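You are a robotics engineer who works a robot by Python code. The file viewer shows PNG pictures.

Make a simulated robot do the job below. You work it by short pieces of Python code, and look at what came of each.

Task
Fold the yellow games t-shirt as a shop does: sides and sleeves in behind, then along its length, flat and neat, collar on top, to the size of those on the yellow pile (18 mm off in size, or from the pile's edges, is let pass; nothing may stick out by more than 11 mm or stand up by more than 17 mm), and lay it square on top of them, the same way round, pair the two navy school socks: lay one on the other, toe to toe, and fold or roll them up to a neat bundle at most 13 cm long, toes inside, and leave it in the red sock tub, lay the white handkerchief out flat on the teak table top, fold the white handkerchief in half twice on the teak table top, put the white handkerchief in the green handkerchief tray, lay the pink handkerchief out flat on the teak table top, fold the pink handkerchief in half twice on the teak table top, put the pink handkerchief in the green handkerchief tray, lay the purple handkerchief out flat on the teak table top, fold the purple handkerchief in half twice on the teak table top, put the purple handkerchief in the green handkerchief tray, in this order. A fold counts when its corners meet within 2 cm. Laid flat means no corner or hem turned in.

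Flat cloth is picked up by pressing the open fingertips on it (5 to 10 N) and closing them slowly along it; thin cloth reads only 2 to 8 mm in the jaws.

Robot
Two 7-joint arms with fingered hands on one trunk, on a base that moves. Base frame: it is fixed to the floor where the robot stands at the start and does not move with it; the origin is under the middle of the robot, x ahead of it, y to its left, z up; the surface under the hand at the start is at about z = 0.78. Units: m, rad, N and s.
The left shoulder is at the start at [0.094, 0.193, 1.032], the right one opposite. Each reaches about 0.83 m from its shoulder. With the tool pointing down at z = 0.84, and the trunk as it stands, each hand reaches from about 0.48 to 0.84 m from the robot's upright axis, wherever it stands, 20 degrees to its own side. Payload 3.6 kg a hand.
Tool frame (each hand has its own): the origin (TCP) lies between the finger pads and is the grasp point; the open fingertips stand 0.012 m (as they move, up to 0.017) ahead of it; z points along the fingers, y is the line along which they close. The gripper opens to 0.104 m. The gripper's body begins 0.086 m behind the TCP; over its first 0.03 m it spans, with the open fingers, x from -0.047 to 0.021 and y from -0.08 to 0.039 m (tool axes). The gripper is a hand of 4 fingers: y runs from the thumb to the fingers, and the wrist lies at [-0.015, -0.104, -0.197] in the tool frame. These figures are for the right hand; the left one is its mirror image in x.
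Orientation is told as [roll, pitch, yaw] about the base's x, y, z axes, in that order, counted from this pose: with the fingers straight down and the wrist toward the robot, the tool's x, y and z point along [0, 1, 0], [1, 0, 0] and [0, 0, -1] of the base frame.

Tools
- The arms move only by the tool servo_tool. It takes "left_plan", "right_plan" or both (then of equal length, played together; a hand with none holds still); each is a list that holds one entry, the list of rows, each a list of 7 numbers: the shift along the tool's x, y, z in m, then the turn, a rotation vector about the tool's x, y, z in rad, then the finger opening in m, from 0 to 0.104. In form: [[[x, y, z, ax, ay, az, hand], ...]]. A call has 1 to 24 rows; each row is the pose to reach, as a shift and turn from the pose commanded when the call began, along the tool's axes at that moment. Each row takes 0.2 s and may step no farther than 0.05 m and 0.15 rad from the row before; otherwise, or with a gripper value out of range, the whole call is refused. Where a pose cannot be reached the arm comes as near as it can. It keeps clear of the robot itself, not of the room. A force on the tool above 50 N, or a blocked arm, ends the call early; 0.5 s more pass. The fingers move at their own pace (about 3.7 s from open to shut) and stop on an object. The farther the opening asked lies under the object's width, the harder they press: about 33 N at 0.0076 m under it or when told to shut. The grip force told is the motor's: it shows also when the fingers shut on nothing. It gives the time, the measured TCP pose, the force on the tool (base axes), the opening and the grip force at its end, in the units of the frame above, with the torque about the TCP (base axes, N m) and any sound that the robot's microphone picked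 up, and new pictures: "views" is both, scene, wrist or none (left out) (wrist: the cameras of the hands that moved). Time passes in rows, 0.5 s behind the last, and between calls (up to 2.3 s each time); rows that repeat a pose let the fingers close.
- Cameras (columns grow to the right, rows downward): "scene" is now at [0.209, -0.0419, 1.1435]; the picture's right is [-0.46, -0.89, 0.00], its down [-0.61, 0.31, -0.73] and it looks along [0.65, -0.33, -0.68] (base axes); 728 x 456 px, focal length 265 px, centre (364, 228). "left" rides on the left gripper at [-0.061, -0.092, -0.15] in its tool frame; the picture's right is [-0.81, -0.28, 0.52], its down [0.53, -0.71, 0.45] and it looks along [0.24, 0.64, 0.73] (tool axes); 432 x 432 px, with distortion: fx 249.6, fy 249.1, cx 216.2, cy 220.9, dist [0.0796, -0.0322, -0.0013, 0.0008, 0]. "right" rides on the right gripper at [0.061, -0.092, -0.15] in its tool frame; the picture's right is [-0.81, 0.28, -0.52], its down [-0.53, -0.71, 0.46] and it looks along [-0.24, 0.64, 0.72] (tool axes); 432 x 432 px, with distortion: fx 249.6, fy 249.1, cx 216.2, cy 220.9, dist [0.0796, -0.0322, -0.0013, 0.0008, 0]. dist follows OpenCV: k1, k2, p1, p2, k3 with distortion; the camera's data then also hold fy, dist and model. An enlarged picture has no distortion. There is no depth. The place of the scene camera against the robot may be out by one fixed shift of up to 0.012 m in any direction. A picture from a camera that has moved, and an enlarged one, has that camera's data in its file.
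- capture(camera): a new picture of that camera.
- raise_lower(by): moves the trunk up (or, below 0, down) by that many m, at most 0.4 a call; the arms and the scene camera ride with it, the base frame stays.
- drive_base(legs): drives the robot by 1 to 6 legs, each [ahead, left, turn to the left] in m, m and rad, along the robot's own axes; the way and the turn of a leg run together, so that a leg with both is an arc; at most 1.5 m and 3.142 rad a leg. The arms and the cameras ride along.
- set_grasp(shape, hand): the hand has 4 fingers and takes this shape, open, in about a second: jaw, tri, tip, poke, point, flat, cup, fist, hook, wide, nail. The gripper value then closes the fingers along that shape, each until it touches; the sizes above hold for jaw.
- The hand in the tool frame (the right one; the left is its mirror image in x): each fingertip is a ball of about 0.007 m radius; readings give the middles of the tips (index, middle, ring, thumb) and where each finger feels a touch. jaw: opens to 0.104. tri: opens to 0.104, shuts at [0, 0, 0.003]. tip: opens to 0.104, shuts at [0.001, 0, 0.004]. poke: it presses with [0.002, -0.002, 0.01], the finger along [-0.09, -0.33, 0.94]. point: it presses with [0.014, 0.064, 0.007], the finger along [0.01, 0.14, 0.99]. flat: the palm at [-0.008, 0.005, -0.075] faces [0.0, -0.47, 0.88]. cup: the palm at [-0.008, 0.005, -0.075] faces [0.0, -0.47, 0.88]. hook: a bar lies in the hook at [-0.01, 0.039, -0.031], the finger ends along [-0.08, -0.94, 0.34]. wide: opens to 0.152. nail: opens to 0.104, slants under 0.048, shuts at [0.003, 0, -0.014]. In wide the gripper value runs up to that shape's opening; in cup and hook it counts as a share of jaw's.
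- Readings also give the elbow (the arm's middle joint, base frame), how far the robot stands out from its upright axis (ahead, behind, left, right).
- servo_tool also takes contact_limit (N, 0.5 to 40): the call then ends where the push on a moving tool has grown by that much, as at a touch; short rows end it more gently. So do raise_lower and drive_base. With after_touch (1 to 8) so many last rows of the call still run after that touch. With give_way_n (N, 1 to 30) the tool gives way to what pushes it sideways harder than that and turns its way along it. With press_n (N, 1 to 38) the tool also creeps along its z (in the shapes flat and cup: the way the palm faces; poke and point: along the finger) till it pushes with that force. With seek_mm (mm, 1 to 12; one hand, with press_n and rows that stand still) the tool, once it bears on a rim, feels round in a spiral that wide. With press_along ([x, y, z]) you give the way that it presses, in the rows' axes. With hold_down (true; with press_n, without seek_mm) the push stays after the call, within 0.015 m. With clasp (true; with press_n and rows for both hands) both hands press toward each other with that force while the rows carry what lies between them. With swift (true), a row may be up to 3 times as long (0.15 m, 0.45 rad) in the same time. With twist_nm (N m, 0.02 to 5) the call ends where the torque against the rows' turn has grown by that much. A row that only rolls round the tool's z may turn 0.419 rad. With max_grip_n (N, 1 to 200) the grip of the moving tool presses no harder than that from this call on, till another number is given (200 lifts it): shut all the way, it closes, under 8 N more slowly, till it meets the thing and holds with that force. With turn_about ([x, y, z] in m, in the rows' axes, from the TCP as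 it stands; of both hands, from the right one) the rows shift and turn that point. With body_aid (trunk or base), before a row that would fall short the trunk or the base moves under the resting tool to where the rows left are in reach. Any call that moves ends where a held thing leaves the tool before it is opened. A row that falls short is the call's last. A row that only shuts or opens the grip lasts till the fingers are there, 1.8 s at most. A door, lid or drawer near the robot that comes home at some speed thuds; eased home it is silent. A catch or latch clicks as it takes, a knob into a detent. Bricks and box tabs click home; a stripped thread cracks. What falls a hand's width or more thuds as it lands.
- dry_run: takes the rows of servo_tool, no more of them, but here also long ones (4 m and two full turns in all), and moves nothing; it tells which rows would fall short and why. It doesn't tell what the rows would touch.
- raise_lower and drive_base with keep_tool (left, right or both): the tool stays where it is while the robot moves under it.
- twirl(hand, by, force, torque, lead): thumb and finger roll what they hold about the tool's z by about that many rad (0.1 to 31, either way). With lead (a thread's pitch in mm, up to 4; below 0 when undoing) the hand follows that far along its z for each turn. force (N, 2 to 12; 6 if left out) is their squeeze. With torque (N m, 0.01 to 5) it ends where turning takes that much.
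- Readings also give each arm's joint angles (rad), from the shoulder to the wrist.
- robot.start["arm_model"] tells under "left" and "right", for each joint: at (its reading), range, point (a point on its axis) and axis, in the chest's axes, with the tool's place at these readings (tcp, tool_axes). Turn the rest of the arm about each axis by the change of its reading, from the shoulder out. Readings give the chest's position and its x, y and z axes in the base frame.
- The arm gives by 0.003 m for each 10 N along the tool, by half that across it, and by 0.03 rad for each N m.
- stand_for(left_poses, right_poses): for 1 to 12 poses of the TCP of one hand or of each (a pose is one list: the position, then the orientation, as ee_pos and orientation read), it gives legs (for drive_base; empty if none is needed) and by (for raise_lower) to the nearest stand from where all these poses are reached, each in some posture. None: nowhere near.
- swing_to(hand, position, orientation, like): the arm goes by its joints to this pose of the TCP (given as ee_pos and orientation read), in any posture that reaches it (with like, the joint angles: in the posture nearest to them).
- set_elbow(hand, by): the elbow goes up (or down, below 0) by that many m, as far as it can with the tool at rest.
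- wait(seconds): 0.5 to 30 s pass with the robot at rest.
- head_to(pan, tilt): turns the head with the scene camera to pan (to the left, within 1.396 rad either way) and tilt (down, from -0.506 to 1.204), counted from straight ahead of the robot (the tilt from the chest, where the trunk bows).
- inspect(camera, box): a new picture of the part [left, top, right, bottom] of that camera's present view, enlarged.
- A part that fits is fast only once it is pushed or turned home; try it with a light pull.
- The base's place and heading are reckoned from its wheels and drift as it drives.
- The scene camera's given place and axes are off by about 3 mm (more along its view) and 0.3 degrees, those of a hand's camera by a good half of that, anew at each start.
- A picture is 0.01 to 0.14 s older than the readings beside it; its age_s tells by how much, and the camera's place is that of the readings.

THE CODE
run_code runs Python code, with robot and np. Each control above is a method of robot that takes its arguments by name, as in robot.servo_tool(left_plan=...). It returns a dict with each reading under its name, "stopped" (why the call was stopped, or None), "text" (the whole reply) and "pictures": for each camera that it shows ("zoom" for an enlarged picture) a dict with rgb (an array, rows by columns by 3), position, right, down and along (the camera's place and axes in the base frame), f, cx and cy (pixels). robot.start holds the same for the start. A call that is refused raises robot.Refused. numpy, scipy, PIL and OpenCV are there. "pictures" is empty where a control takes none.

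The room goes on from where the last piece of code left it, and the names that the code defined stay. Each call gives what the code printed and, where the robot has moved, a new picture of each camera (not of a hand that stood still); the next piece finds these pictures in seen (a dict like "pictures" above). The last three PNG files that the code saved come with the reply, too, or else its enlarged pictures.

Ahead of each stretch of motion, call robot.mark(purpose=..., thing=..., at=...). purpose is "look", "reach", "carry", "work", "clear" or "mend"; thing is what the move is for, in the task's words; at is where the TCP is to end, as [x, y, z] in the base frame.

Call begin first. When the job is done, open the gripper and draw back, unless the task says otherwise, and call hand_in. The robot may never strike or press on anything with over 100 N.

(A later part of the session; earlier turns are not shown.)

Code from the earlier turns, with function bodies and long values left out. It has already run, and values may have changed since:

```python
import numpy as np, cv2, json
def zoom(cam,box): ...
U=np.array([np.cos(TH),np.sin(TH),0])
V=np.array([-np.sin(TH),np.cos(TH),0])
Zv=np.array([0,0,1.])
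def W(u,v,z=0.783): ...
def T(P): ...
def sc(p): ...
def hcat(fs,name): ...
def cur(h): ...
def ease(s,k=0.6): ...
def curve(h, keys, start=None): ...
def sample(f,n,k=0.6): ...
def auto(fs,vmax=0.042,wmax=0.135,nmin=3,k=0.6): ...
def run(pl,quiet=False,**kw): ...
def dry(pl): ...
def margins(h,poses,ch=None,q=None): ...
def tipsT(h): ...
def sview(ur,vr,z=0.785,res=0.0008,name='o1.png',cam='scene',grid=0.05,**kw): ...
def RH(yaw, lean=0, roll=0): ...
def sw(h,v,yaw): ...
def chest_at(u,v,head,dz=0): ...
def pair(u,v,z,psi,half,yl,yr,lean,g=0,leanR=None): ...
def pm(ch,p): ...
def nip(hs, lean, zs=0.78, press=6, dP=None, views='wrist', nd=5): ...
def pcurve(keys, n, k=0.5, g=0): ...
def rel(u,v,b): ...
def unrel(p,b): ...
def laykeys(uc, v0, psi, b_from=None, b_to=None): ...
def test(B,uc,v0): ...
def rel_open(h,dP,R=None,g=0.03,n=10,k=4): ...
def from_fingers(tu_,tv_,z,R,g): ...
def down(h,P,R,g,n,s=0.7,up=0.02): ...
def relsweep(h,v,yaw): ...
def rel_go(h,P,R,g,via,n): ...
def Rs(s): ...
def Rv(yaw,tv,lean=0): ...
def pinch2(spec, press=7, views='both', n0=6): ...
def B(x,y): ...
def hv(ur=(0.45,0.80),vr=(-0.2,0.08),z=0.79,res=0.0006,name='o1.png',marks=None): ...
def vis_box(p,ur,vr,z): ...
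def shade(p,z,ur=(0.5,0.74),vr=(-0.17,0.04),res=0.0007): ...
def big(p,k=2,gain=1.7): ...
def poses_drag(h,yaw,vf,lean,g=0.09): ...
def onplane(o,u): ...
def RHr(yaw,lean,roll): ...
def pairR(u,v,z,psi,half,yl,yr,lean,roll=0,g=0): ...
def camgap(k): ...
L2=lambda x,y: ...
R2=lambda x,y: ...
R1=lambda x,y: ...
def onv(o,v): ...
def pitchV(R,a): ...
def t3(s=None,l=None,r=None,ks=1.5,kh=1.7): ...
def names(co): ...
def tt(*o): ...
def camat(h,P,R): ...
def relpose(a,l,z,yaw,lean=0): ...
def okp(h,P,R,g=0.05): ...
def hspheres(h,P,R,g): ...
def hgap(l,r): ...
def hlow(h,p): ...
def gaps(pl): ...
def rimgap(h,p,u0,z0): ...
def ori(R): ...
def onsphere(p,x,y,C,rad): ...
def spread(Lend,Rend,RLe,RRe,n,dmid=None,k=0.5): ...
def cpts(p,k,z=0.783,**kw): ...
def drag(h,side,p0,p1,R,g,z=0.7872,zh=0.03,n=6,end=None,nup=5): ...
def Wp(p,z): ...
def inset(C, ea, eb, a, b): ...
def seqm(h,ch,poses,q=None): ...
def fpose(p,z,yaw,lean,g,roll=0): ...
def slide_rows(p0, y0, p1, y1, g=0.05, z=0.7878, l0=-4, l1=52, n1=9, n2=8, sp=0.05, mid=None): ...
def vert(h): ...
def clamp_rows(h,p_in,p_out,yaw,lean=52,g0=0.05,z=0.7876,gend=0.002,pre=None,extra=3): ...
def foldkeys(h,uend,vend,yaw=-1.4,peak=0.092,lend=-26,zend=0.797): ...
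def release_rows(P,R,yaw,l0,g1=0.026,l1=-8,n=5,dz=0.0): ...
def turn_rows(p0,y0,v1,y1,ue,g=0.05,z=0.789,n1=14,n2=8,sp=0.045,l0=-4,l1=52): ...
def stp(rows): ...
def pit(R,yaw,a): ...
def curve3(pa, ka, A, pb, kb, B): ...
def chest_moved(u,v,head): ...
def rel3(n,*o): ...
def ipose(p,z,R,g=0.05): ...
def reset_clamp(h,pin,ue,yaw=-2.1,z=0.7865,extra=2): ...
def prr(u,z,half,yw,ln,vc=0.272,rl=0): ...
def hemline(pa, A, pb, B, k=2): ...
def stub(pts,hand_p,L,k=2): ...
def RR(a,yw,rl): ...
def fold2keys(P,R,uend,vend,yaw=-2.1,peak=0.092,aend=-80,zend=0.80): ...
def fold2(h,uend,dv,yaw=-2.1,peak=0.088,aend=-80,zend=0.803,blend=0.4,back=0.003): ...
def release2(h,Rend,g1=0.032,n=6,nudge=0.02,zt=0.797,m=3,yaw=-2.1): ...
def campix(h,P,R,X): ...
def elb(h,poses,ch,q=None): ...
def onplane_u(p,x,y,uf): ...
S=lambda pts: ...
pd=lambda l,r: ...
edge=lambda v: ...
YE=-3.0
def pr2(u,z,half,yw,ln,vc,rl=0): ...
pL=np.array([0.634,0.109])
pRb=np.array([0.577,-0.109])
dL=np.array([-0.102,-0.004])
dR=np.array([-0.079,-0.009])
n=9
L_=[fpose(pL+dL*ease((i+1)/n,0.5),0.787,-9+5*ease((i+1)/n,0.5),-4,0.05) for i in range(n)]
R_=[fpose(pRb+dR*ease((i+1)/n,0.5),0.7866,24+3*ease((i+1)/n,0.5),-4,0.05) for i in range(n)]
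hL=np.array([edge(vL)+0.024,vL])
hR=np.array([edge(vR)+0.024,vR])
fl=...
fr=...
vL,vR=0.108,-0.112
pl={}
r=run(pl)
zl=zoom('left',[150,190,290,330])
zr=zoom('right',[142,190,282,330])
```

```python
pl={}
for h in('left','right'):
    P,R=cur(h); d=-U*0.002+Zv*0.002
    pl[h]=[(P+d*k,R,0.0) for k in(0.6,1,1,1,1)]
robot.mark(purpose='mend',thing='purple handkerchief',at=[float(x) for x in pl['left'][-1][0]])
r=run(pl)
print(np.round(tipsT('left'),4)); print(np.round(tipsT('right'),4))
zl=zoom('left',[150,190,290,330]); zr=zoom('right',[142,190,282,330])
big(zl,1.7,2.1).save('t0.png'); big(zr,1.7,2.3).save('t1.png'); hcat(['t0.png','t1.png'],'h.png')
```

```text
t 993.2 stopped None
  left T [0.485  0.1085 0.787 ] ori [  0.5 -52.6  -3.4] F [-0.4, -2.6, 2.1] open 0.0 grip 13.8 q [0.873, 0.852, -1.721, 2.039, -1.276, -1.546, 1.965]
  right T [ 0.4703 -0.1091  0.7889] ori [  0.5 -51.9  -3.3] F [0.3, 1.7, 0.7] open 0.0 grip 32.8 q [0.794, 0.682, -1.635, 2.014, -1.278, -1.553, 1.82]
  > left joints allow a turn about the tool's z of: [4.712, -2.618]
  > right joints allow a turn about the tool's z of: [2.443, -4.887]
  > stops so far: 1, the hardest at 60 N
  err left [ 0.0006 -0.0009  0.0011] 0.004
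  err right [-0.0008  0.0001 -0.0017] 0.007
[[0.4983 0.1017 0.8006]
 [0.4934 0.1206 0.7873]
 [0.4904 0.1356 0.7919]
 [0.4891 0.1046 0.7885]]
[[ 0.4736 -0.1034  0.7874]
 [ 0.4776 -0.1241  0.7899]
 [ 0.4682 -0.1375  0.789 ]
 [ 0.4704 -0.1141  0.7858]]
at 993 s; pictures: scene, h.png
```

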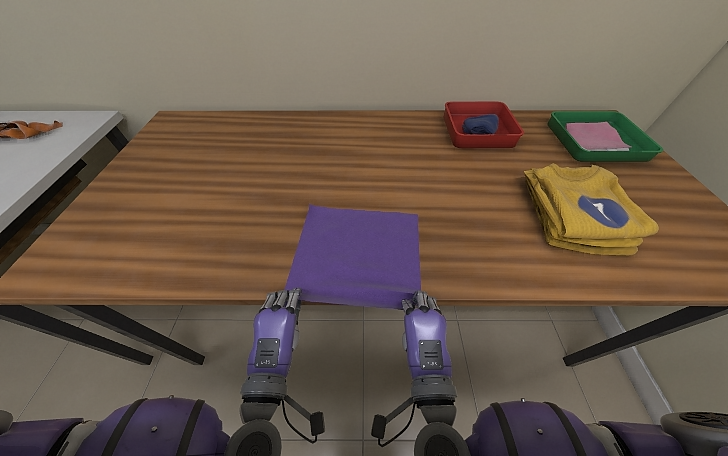

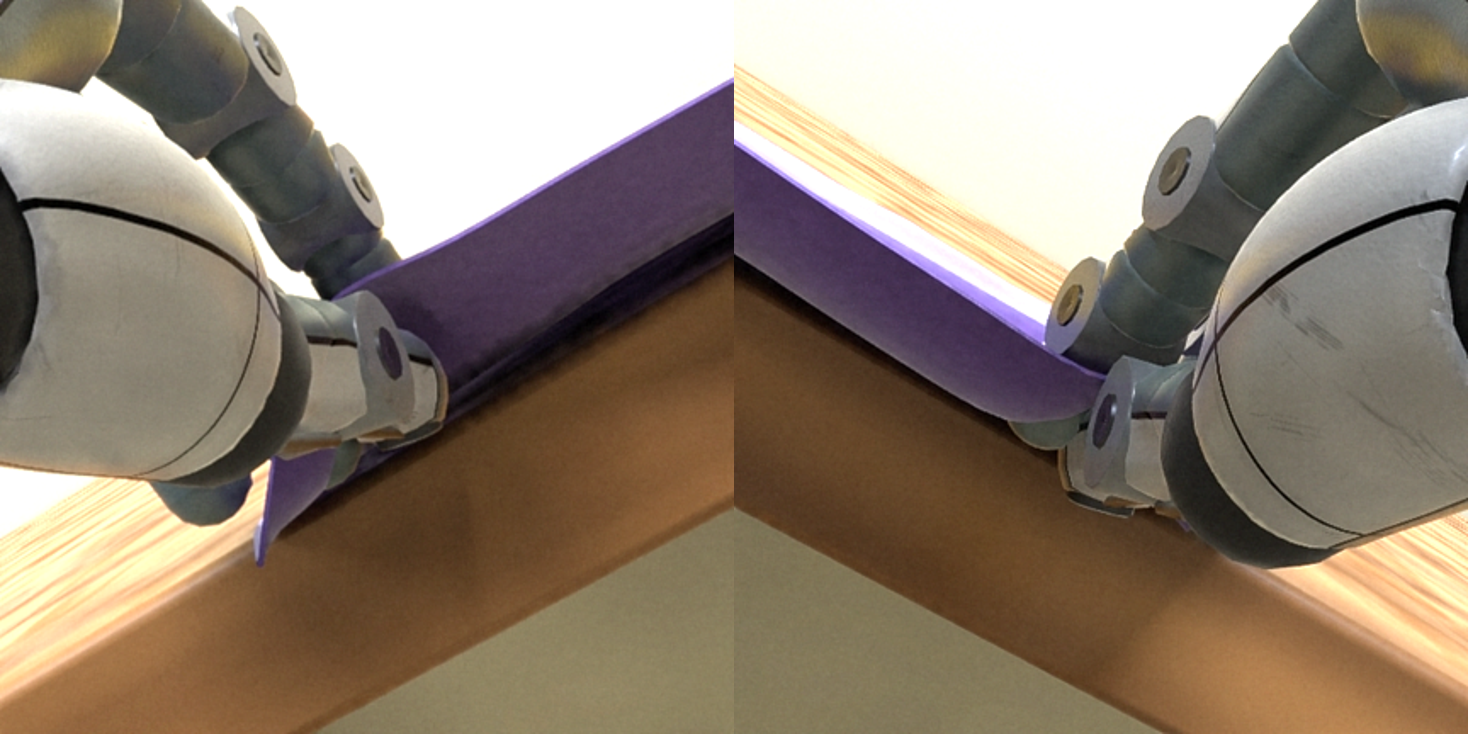

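```python
zs=sview((0.44,0.82),(-0.20,0.18),z=0.782,res=0.0005,grid=0.02,name='o2.png')
```

```text
at 993 s; pictures: o2.png
```

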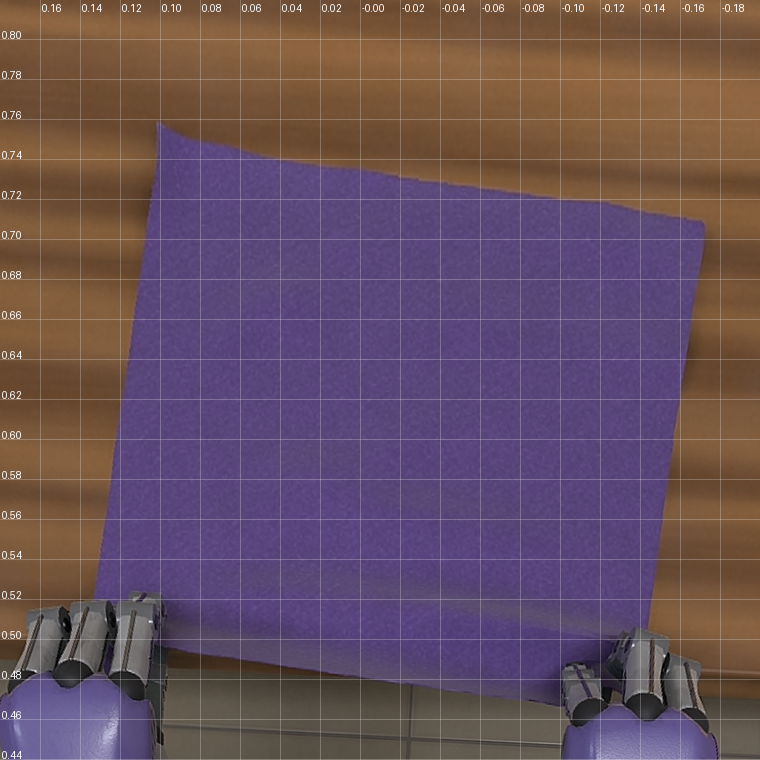

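```python
def fold1(h,uend,vend,y0=-3,y1=-8,peak=0.09,lend=-24,zend=0.80):
    P,R=cur(h); u0,v0,z0=T(P); L=uend-u0
    K=[(0.04,-0.001/L,z0-0.782+0.006,52),(0.15,0.025,0.038,44),(0.32,0.22,0.077,20),(0.52,0.5,peak,-4),(0.76,0.82,0.058,-19),(1,1.0,zend-0.782,lend)]
    return [(s,W(u0+L*a,v0+(vend-v0)*max(a,0),0.782+z),RH(y0+(y1-y0)*min(1,max(a,0)*1.5),l),0.0) for s,a,z,l in K]
F1={'left':curve('left',fold1('left',0.716,0.0765,y1=-10)),'right':curve('right',fold1('right',0.664,-0.1335,y1=-6))}
ss=[0.02,0.05]+list(np.linspace(0.05,0.80,15)[1:-1])+[0.785,0.80]
pl={h:[F1[h](s) for s in ss] for h in F1}
print([round(float(np.linalg.norm(l[0]-r_[0])),4) for l,r_ in zip(pl['left'],pl['right'])],min(gaps(pl)),stp(pl['left'])); r=dry(pl)
```

```text
[0.2181, 0.2181, 0.218, 0.2179, 0.2177, 0.2174, 0.2171, 0.2169, 0.2167, 0.2165, 0.2163, 0.2162, 0.2162, 0.2162, 0.2162, 0.2162, 0.2162] 0.052 (np.float64(0.021182523927095378), np.float64(0.13247216288547736))
every row is in reach
left fingertips at the last pose, as now bent (base frame): [[0.692, -0.117, 0.823], [0.687, -0.095, 0.826], [0.696, -0.081, 0.832], [0.682, -0.109, 0.829]]
right fingertips at the last pose, as now bent (base frame): [[0.579, -0.291, 0.831], [0.576, -0.311, 0.827], [0.567, -0.323, 0.834], [0.574, -0.301, 0.832]]
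at 993 s; pictures: scene
```

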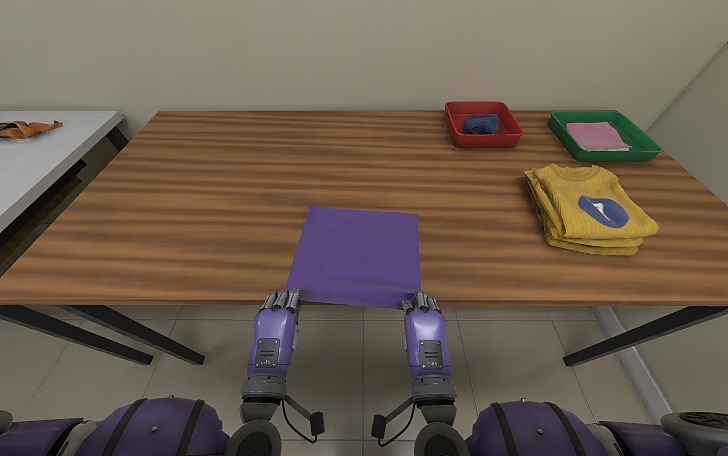

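```python
def slack(h,p,d): return (p[0]+V*(-d if h=='left' else d),p[1],p[2])
pl={h:[slack(h,F1[h](s),0.0025*min(1,s/0.04)) for s in ss] for h in F1}
robot.mark(purpose='work',thing='purple handkerchief',at=[float(x) for x in F1['right'](1)[0]])
r=run(pl)
print(np.round(tipsT('left'),4)); print(np.round(tipsT('right'),4))
zl=zoom('left',[130,150,330,350]); zr=zoom('right',[102,150,302,350])
big(zl,1.7,1.9).save('t0.png'); big(zr,1.7,2.1).save('t1.png'); hcat(['t0.png','t1.png'],'h.png')
zs=sview((0.52,0.82),(-0.20,0.18),z=0.782,res=0.0005,grid=0.02,name='o2.png')
```

```text
t 997.3 stopped None
  left T [0.6832 0.0784 0.8328] ori [ -0.3  19.8 -10.3] F [-1.7, -2.0, 0.3] open 0.0 grip 33.0 q [1.651, 0.522, -1.304, 1.363, 1.033, -1.316, 0.691]
  right T [ 0.6373 -0.1275  0.834 ] ori [-0.1 19.9 -5.8] F [0.9, 1.4, -0.5] open 0.0 grip 33.4 q [1.388, 0.433, -0.955, 1.55, 0.714, -1.614, 0.873]
  > left joints allow a turn about the tool's z of: [1.222, -1.396]
  > right joints allow a turn about the tool's z of: [1.571, -1.745]
  > stops so far: 1, the hardest at 60 N
  err left [ 0.0001 -0.0002 -0.0011] 0.006
  err right [ 0.0009 -0.      0.0001] 0.004
[[0.7036 0.0692 0.8206]
 [0.6764 0.0897 0.8385]
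 [0.6901 0.1046 0.8341]
 [0.6961 0.0699 0.8293]]
[[ 0.6375 -0.1204  0.8301]
 [ 0.6408 -0.1411  0.8272]
 [ 0.6344 -0.1559  0.8347]
 [ 0.6373 -0.1327  0.8324]]
at 997 s; pictures: scene, right, left, h.png, o2.png
```

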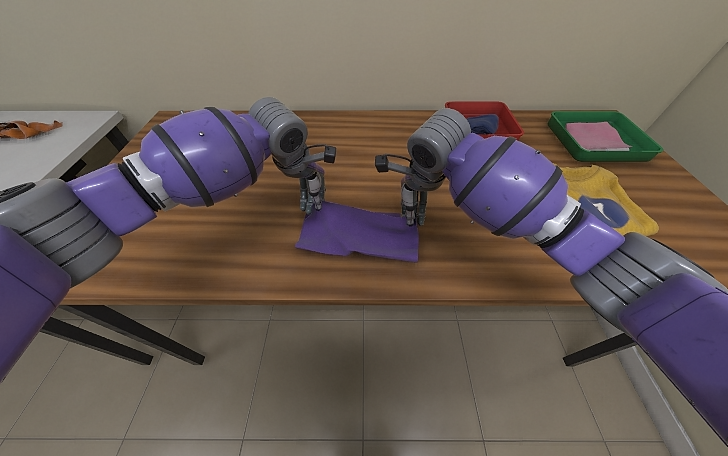

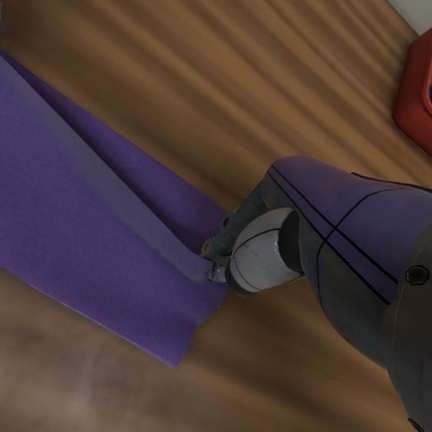

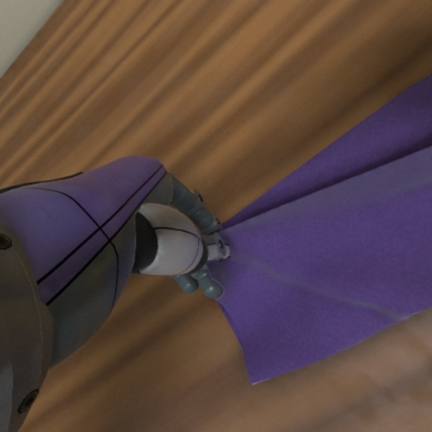

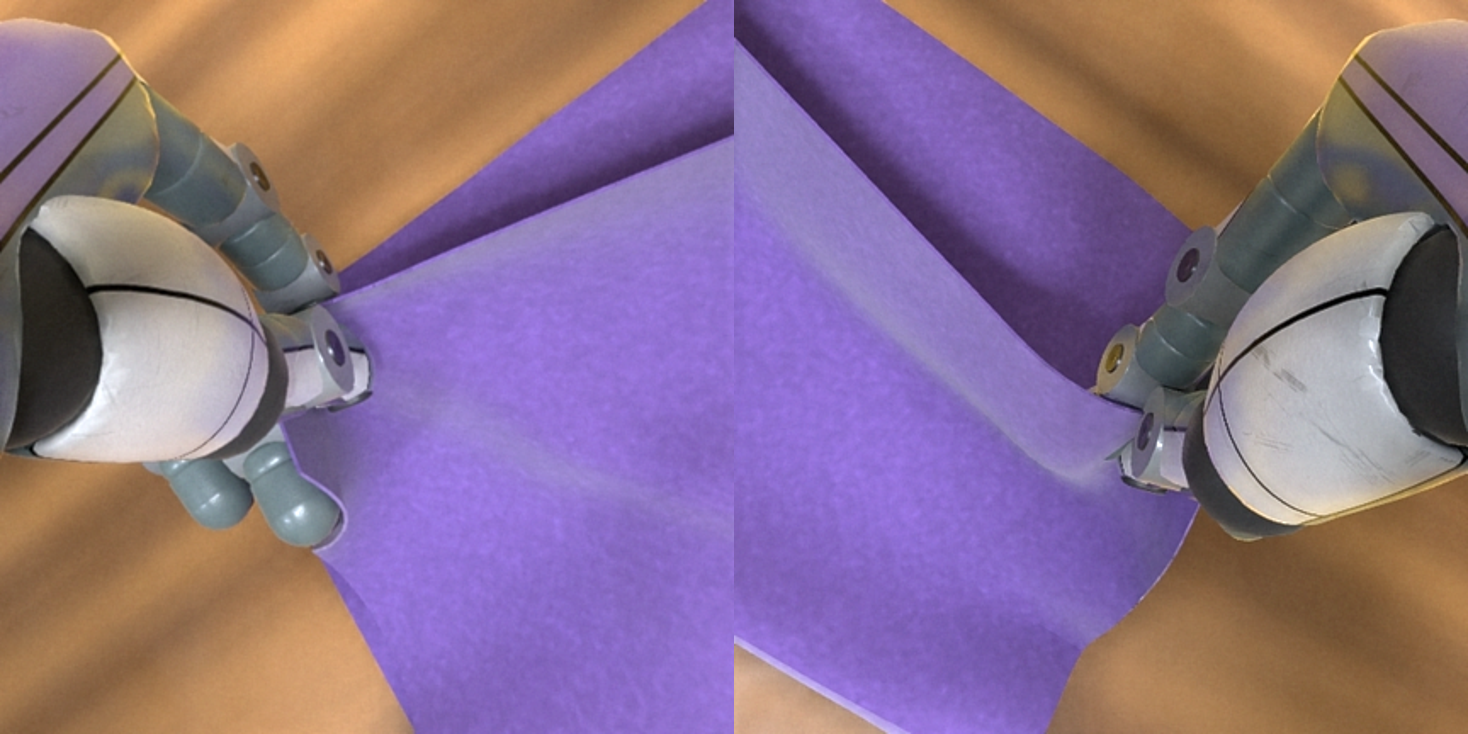

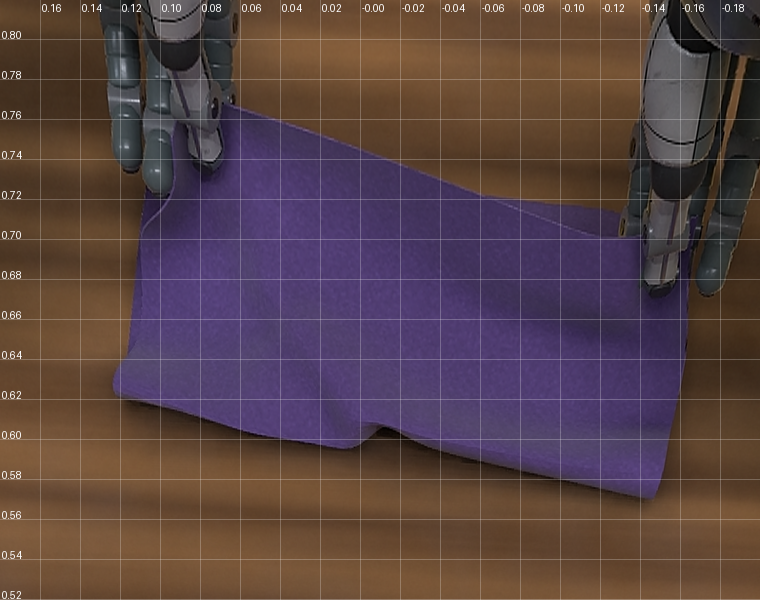

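```python
hv((0.54,0.80),(-0.20,0.16),z=0.782,res=0.0007)
zs=sc(zoom('scene',[280,180,440,280])); big(zs,1.9,1.9).save('a.png')
```

```text
at 997 s; pictures: o1.png, a.png
```

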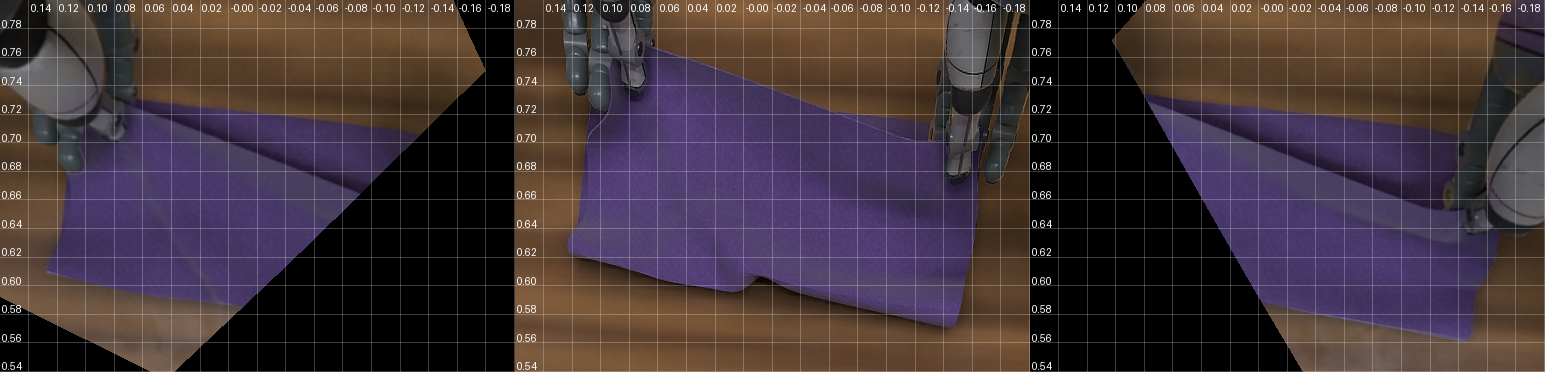

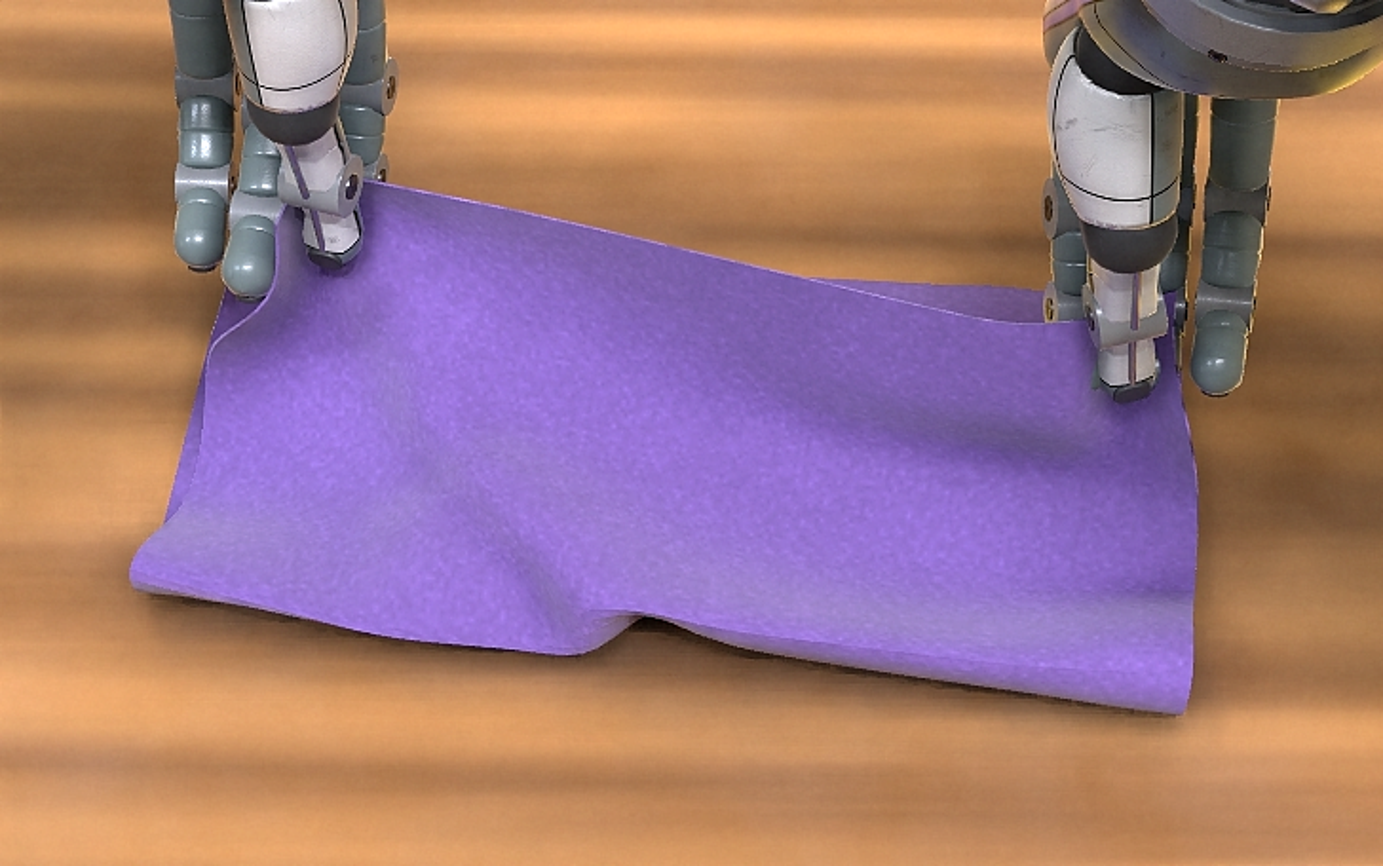

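```python
fl=curve('left',[(0.5,W(0.6875,0.079,0.818),RH(-10,-20),0.0),(1,W(0.69,0.0795,0.802),RH(-10,-20),0.0)])
fr=curve('right',[(0.5,W(0.655,-0.129,0.819),RH(-6,-22),0.0),(1,W(0.666,-0.1305,0.799),RH(-6,-24),0.0)])
pl={'left':sample(fl,5),'right':sample(fr,5)}
r=run(pl)
print(np.round(tipsT('left'),4)); print(np.round(tipsT('right'),4))
hv((0.54,0.80),(-0.20,0.16),z=0.782,res=0.0007)
zs=sc(zoom('scene',[280,180,440,280])); big(zs,1.9,1.9).save('a.png')
```

```text
t 998.8 stopped None
  left T [0.6901 0.0798 0.8019] ori [ 0.2 20.3 -9.7] F [-0.6, -1.0, 0.5] open 0.0 grip 33.0 q [1.613, 0.478, -1.314, 1.262, 1.009, -1.26, 0.658]
  right T [ 0.6651 -0.1309  0.7989] ori [-0.1 24.2 -6.1] F [-0.2, 0.4, -0.5] open 0.0 grip 33.1 q [1.421, 0.335, -0.96, 1.253, 0.738, -1.518, 0.745]
  > left joints allow a turn about the tool's z of: [1.047, -1.396]
  > right joints allow a turn about the tool's z of: [1.047, -1.222]
  > stops so far: 1, the hardest at 60 N
  err left [ 0.0001  0.0003 -0.0001] 0.007
  err right [-0.0009 -0.0004 -0.0001] 0.004
[[0.7105 0.0708 0.7895]
 [0.6833 0.091  0.8078]
 [0.6962 0.106  0.8044]
 [0.703  0.0714 0.7982]]
[[ 0.6651 -0.1237  0.7951]
 [ 0.668  -0.1444  0.7917]
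 [ 0.6621 -0.1592  0.7996]
 [ 0.665  -0.136   0.7973]]
at 999 s; pictures: scene, right, left, o1.png, a.png
```

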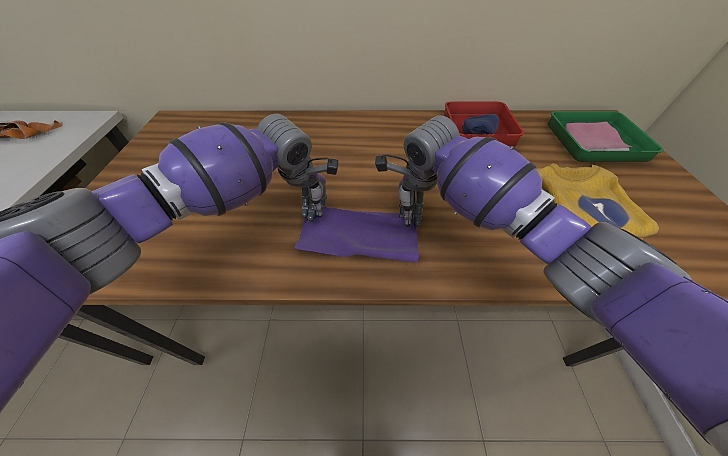

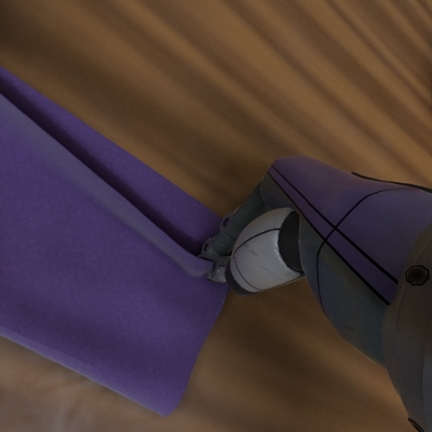

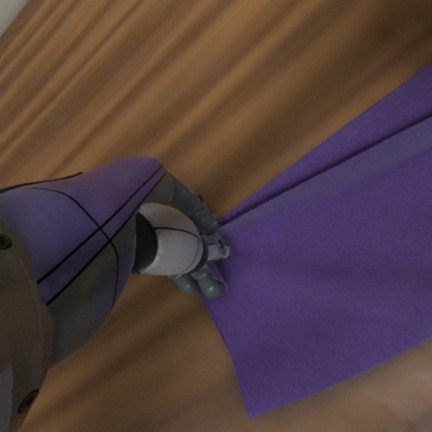

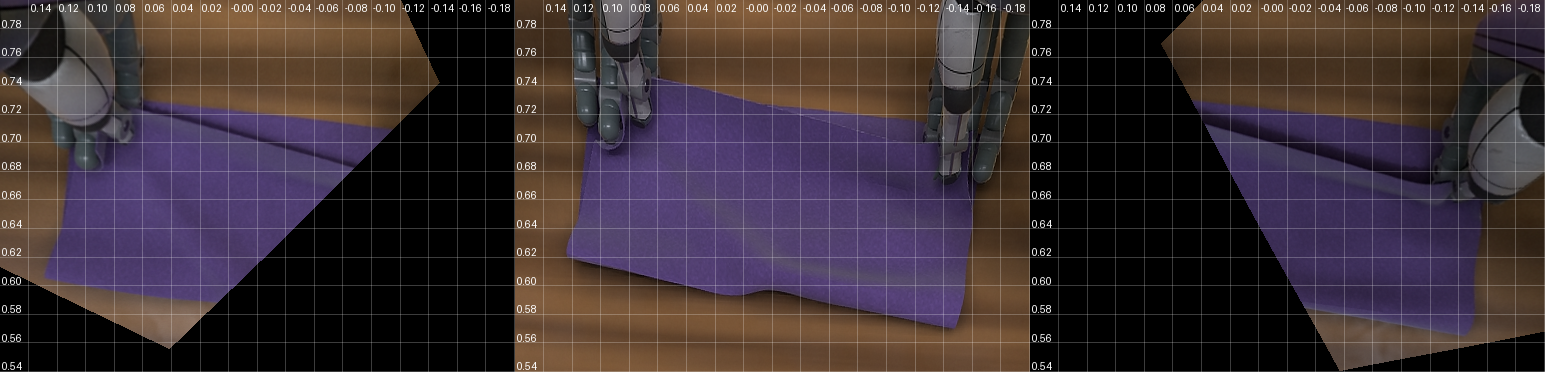

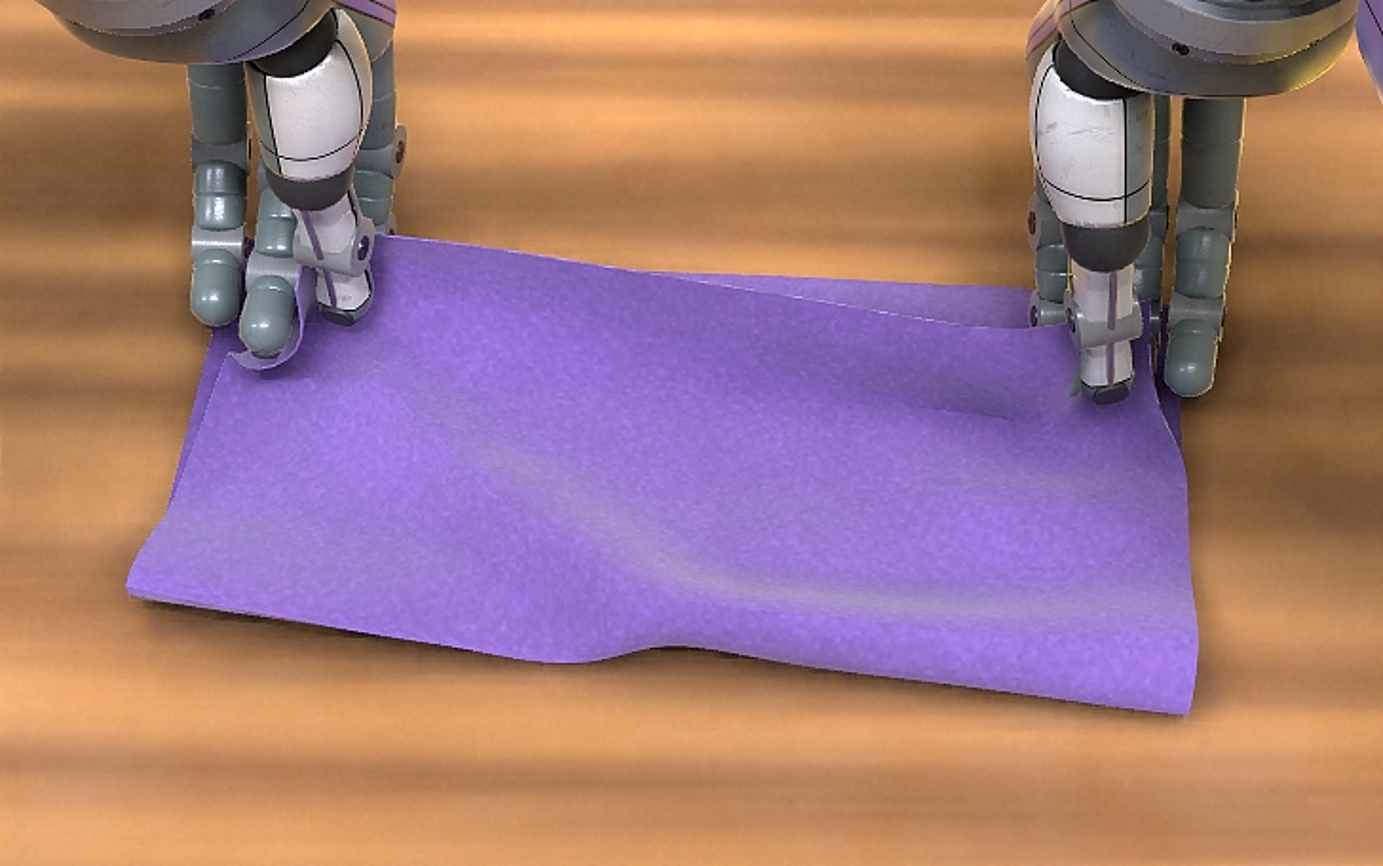

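```python
fw=np.cos(np.radians(-8))*U+np.sin(np.radians(-8))*V
pl={'right':release2('right',RH(-6,3),g1=0.034,n=7,nudge=0.02,zt=0.795,m=3,yaw=-8),'left':release2('left',RH(-10,3),g1=0.034,n=7,nudge=0.018,zt=0.795,m=3,yaw=-2)}
for h,d in(('left',0.012),('right',0.006)):
    pl[h]=[(P+fw*d*min(1,(i+1)/3),R,g) for i,(P,R,g) in enumerate(pl[h])]
print(min(gaps(pl)),[hlow('right',p) for p in pl['right']],[hlow('left',p) for p in pl['left']])
robot.mark(purpose='clear',thing='purple handkerchief',at=[float(x) for x in pl['right'][-1][0]])
r=run(pl); print(np.round(tipsT('left'),4)); print(np.round(tipsT('right'),4))
hv((0.54,0.80),(-0.20,0.16),z=0.782,res=0.0007)
zs=sc(zoom('scene',[280,180,440,280])); big(zs,1.9,1.9).save('a.png')
```

```text
0.049 [0.784, 0.785, 0.787, 0.788, 0.791, 0.791, 0.791, 0.79, 0.789, 0.787] [0.788, 0.789, 0.79, 0.792, 0.793, 0.794, 0.794, 0.792, 0.789, 0.787]
t 1001.3 stopped None
  left T [0.7352 0.0751 0.8003] ori [ 0.1 -3.1 -9.7] F [0.1, -0.1, 0.1] open 0.032 grip 0.1 q [1.52, 0.569, -1.328, 1.429, 0.599, -0.956, 0.909]
  right T [ 0.7072 -0.1364  0.7994] ori [ 0.2 -3.  -6.1] F [-1.2, -0.5, -0.7] open 0.0328 grip 0.0 q [1.299, 0.447, -1.025, 1.508, 0.33, -1.23, 0.977]
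  > left joints allow a turn about the tool's z of: [1.396, -1.745]
  > right joints allow a turn about the tool's z of: [1.571, -1.745]
  > stops so far: 1, the hardest at 60 N
  err right [ 0.0005 -0.0003 -0.0004] 0.004
  err left [-0.0005  0.0004  0.0005] 0.006
[[0.7587 0.0656 0.7975]
 [0.7609 0.0816 0.7979]
 [0.7632 0.0981 0.802 ]
 [0.711  0.0792 0.7964]]
[[ 0.7322 -0.1335  0.7972]
 [ 0.73   -0.1496  0.7964]
 [ 0.7287 -0.1667  0.8007]
 [ 0.6821 -0.1335  0.795 ]]
at 1001 s; pictures: scene, right, left, o1.png, a.png
```

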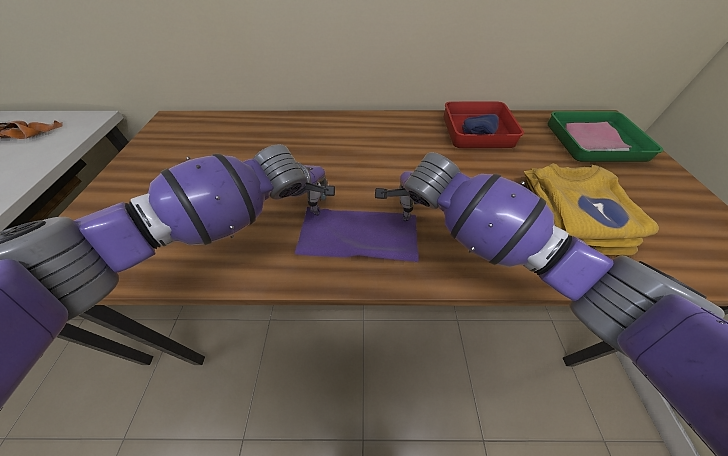

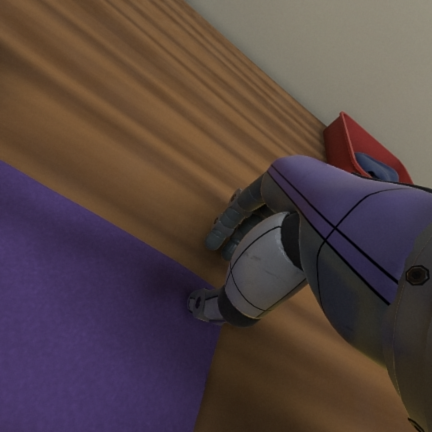

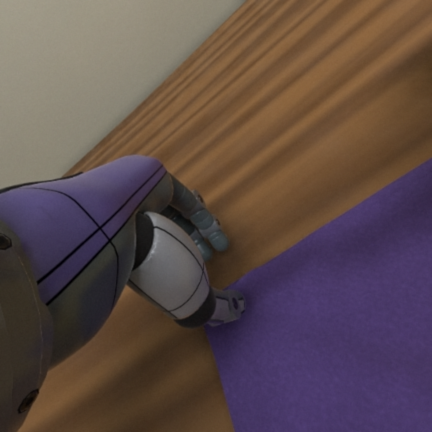

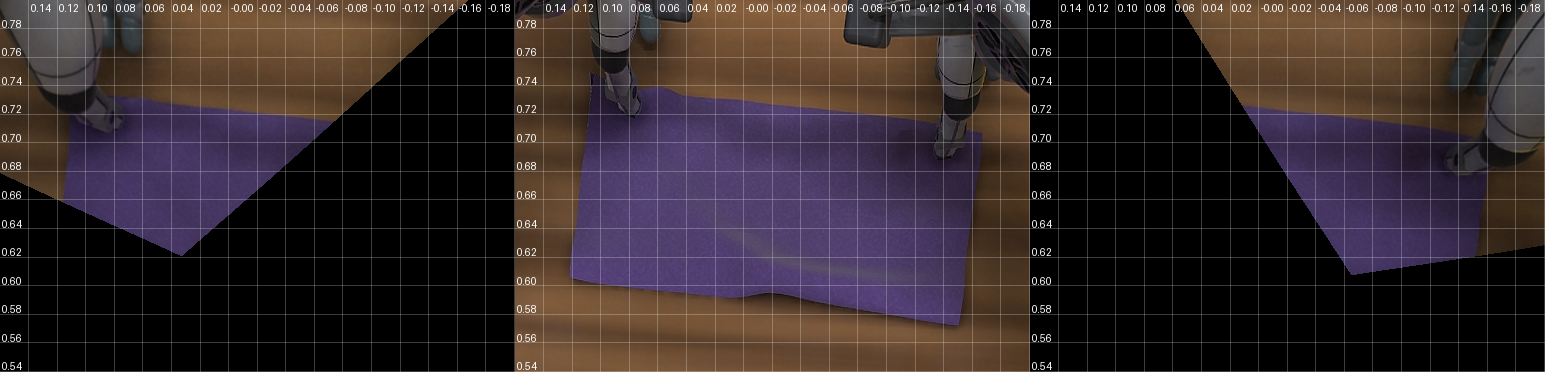

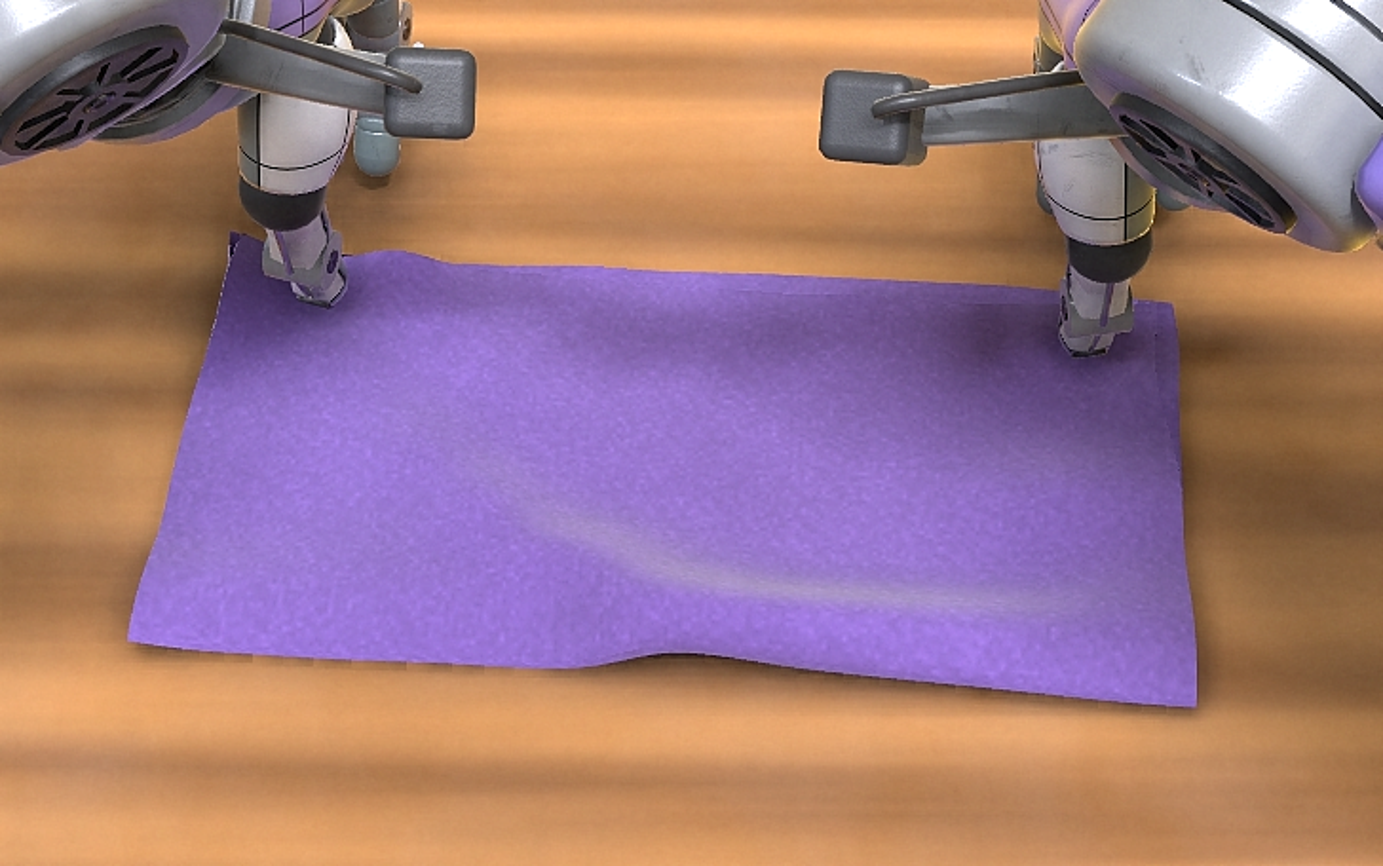

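```python
PL,RL_=cur('left'); PR,RR_=cur('right')
qL=np.array([0.667,0.080]); qR=np.array([0.641,-0.119])
fl=curve('left',[(0.3,PL+Zv*0.03,RL_,0.04),(1,*fpose(qL,0.835,12,-8,0.05))])
fr=curve('right',[(0.2,PR+Zv*0.03,RH(0,3),0.04),(0.6,W(0.66,-0.155,0.855),RH(45,-3),0.05),(1,*fpose(qR+[0,-0.01],0.835,82,-8,0.05))])
pl=auto({'left':fl,'right':fr}); print(len(pl['left']),min(gaps(pl))); r=dry(pl)
def turn2(qL,qR,eL,eR,yL,yR,n,zL=0.7872,zR=0.7872,ln=-8,bow=(0,0)):
    m0,m1=(qL+qR)/2,(eL+eR)/2; d0,d1=qL-qR,eL-eR; a0,a1=np.arctan2(d0[1],d0[0]),np.arctan2(d1[1],d1[0]); l0,l1=np.linalg.norm(d0),np.linalg.norm(d1)
    o={'left':[],'right':[]}
    for i in range(n):
        k=ease((i+1)/n,0.4); a=a0+(a1-a0)*k; d=np.array([np.cos(a),np.sin(a)])*(l0+(l1-l0)*k); m=m0+(m1-m0)*k+np.array(bow)*np.sin(np.pi*k); dy=np.degrees(a-a0)
        o['left'].append(fpose(m+d/2,zL,yL+dy,ln,0.05)); o['right'].append(fpose(m-d/2,zR,yR+dy,ln,0.05))
    return o
ax=np.array([np.cos(np.radians(YE)),np.sin(np.radians(YE))]); eR=np.array([edge(-0.03)+0.03,-0.03]); eL=eR+ax*(np.linalg.norm(qL-qR)+0.002)
tp=turn2(qL,qR,eL,eR,12,82,16,bow=(0.012,0)); print(gaps(tp),margins('left',tp['left'][::2]),margins('right',tp['right'][::2]))
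r=dry({h:pl[h][::3]+tp[h] for h in pl})
```

```text
20 0.055
every row is in reach
left fingertips at the last pose, as now bent (base frame): [[0.656, -0.108, 0.835], [0.657, -0.091, 0.835], [0.659, -0.075, 0.839], [0.608, -0.098, 0.843]]
right fingertips at the last pose, as now bent (base frame): [[0.573, -0.301, 0.836], [0.589, -0.308, 0.836], [0.604, -0.313, 0.84], [0.559, -0.348, 0.843]]
[0.115, 0.115, 0.115, 0.115, 0.115, 0.115, 0.115, 0.115, 0.116, 0.116, 0.116, 0.116, 0.116, 0.116, 0.116, 0.116] [0.62, 0.74, 0.86, 0.96, 0.89, 0.82, 0.73, 0.66] [0.88, 0.95, 0.8, 0.63, 0.5, 0.42, 0.39, 0.36]
every row is in reach
left fingertips at the last pose, as now bent (base frame): [[0.678, -0.225, 0.788], [0.695, -0.225, 0.788], [0.711, -0.225, 0.792], [0.683, -0.177, 0.796]]
right fingertips at the last pose, as now bent (base frame): [[0.486, -0.16, 0.787], [0.481, -0.176, 0.787], [0.477, -0.192, 0.791], [0.438, -0.15, 0.795]]
at 1001 s; pictures: scene
```

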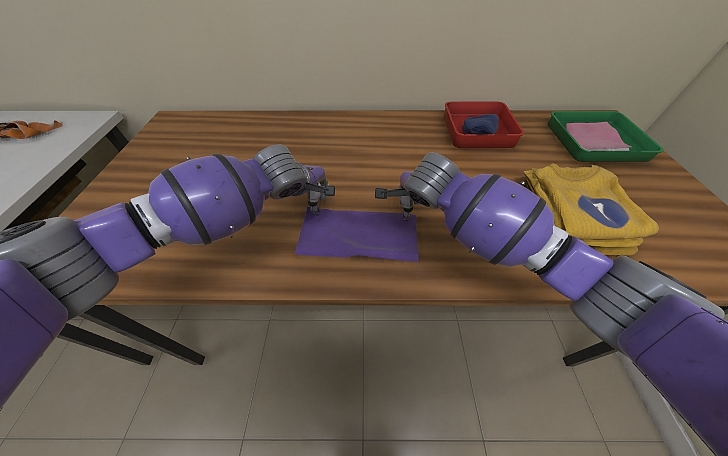

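```python
pl=auto({'left':fl,'right':fr},k=0.35,wmax=0.14); print(len(pl['left']))
robot.mark(purpose='reach',thing='purple handkerchief',at=[float(x) for x in pl['right'][-1][0]])
r=run(pl)
hv((0.54,0.80),(-0.20,0.16),z=0.784,res=0.0007)
zs=sc(zoom('scene',[280,180,440,280])); big(zs,1.9,1.9).save('a.png')
```

```text
17
t 1005.2 stopped None
  left T [0.6371 0.0745 0.8423] ori [-0.1  7.9 11.8] F [0.3, 0.0, 0.2] open 0.049 grip 0.1 q [1.534, 0.625, -1.292, 1.803, 0.661, -1.515, 1.36]
  right T [ 0.6358 -0.1595  0.843 ] ori [ 0.   8.  82.2] F [-1.2, -0.6, -0.2] open 0.0492 grip 0.1 q [1.518, 0.614, -1.086, 1.374, 1.504, -1.295, -0.883]
  > left joints allow a turn about the tool's z of: [2.618, -2.094]
  > right joints allow a turn about the tool's z of: [2.269, -1.222]
  > stops so far: 1, the hardest at 60 N
  err left [ 0.0007  0.001  -0.0006] 0.004
  err right [-0.0008  0.0004  0.0001] 0.003
at 1005 s; pictures: scene, right, left, o1.png, a.png
```

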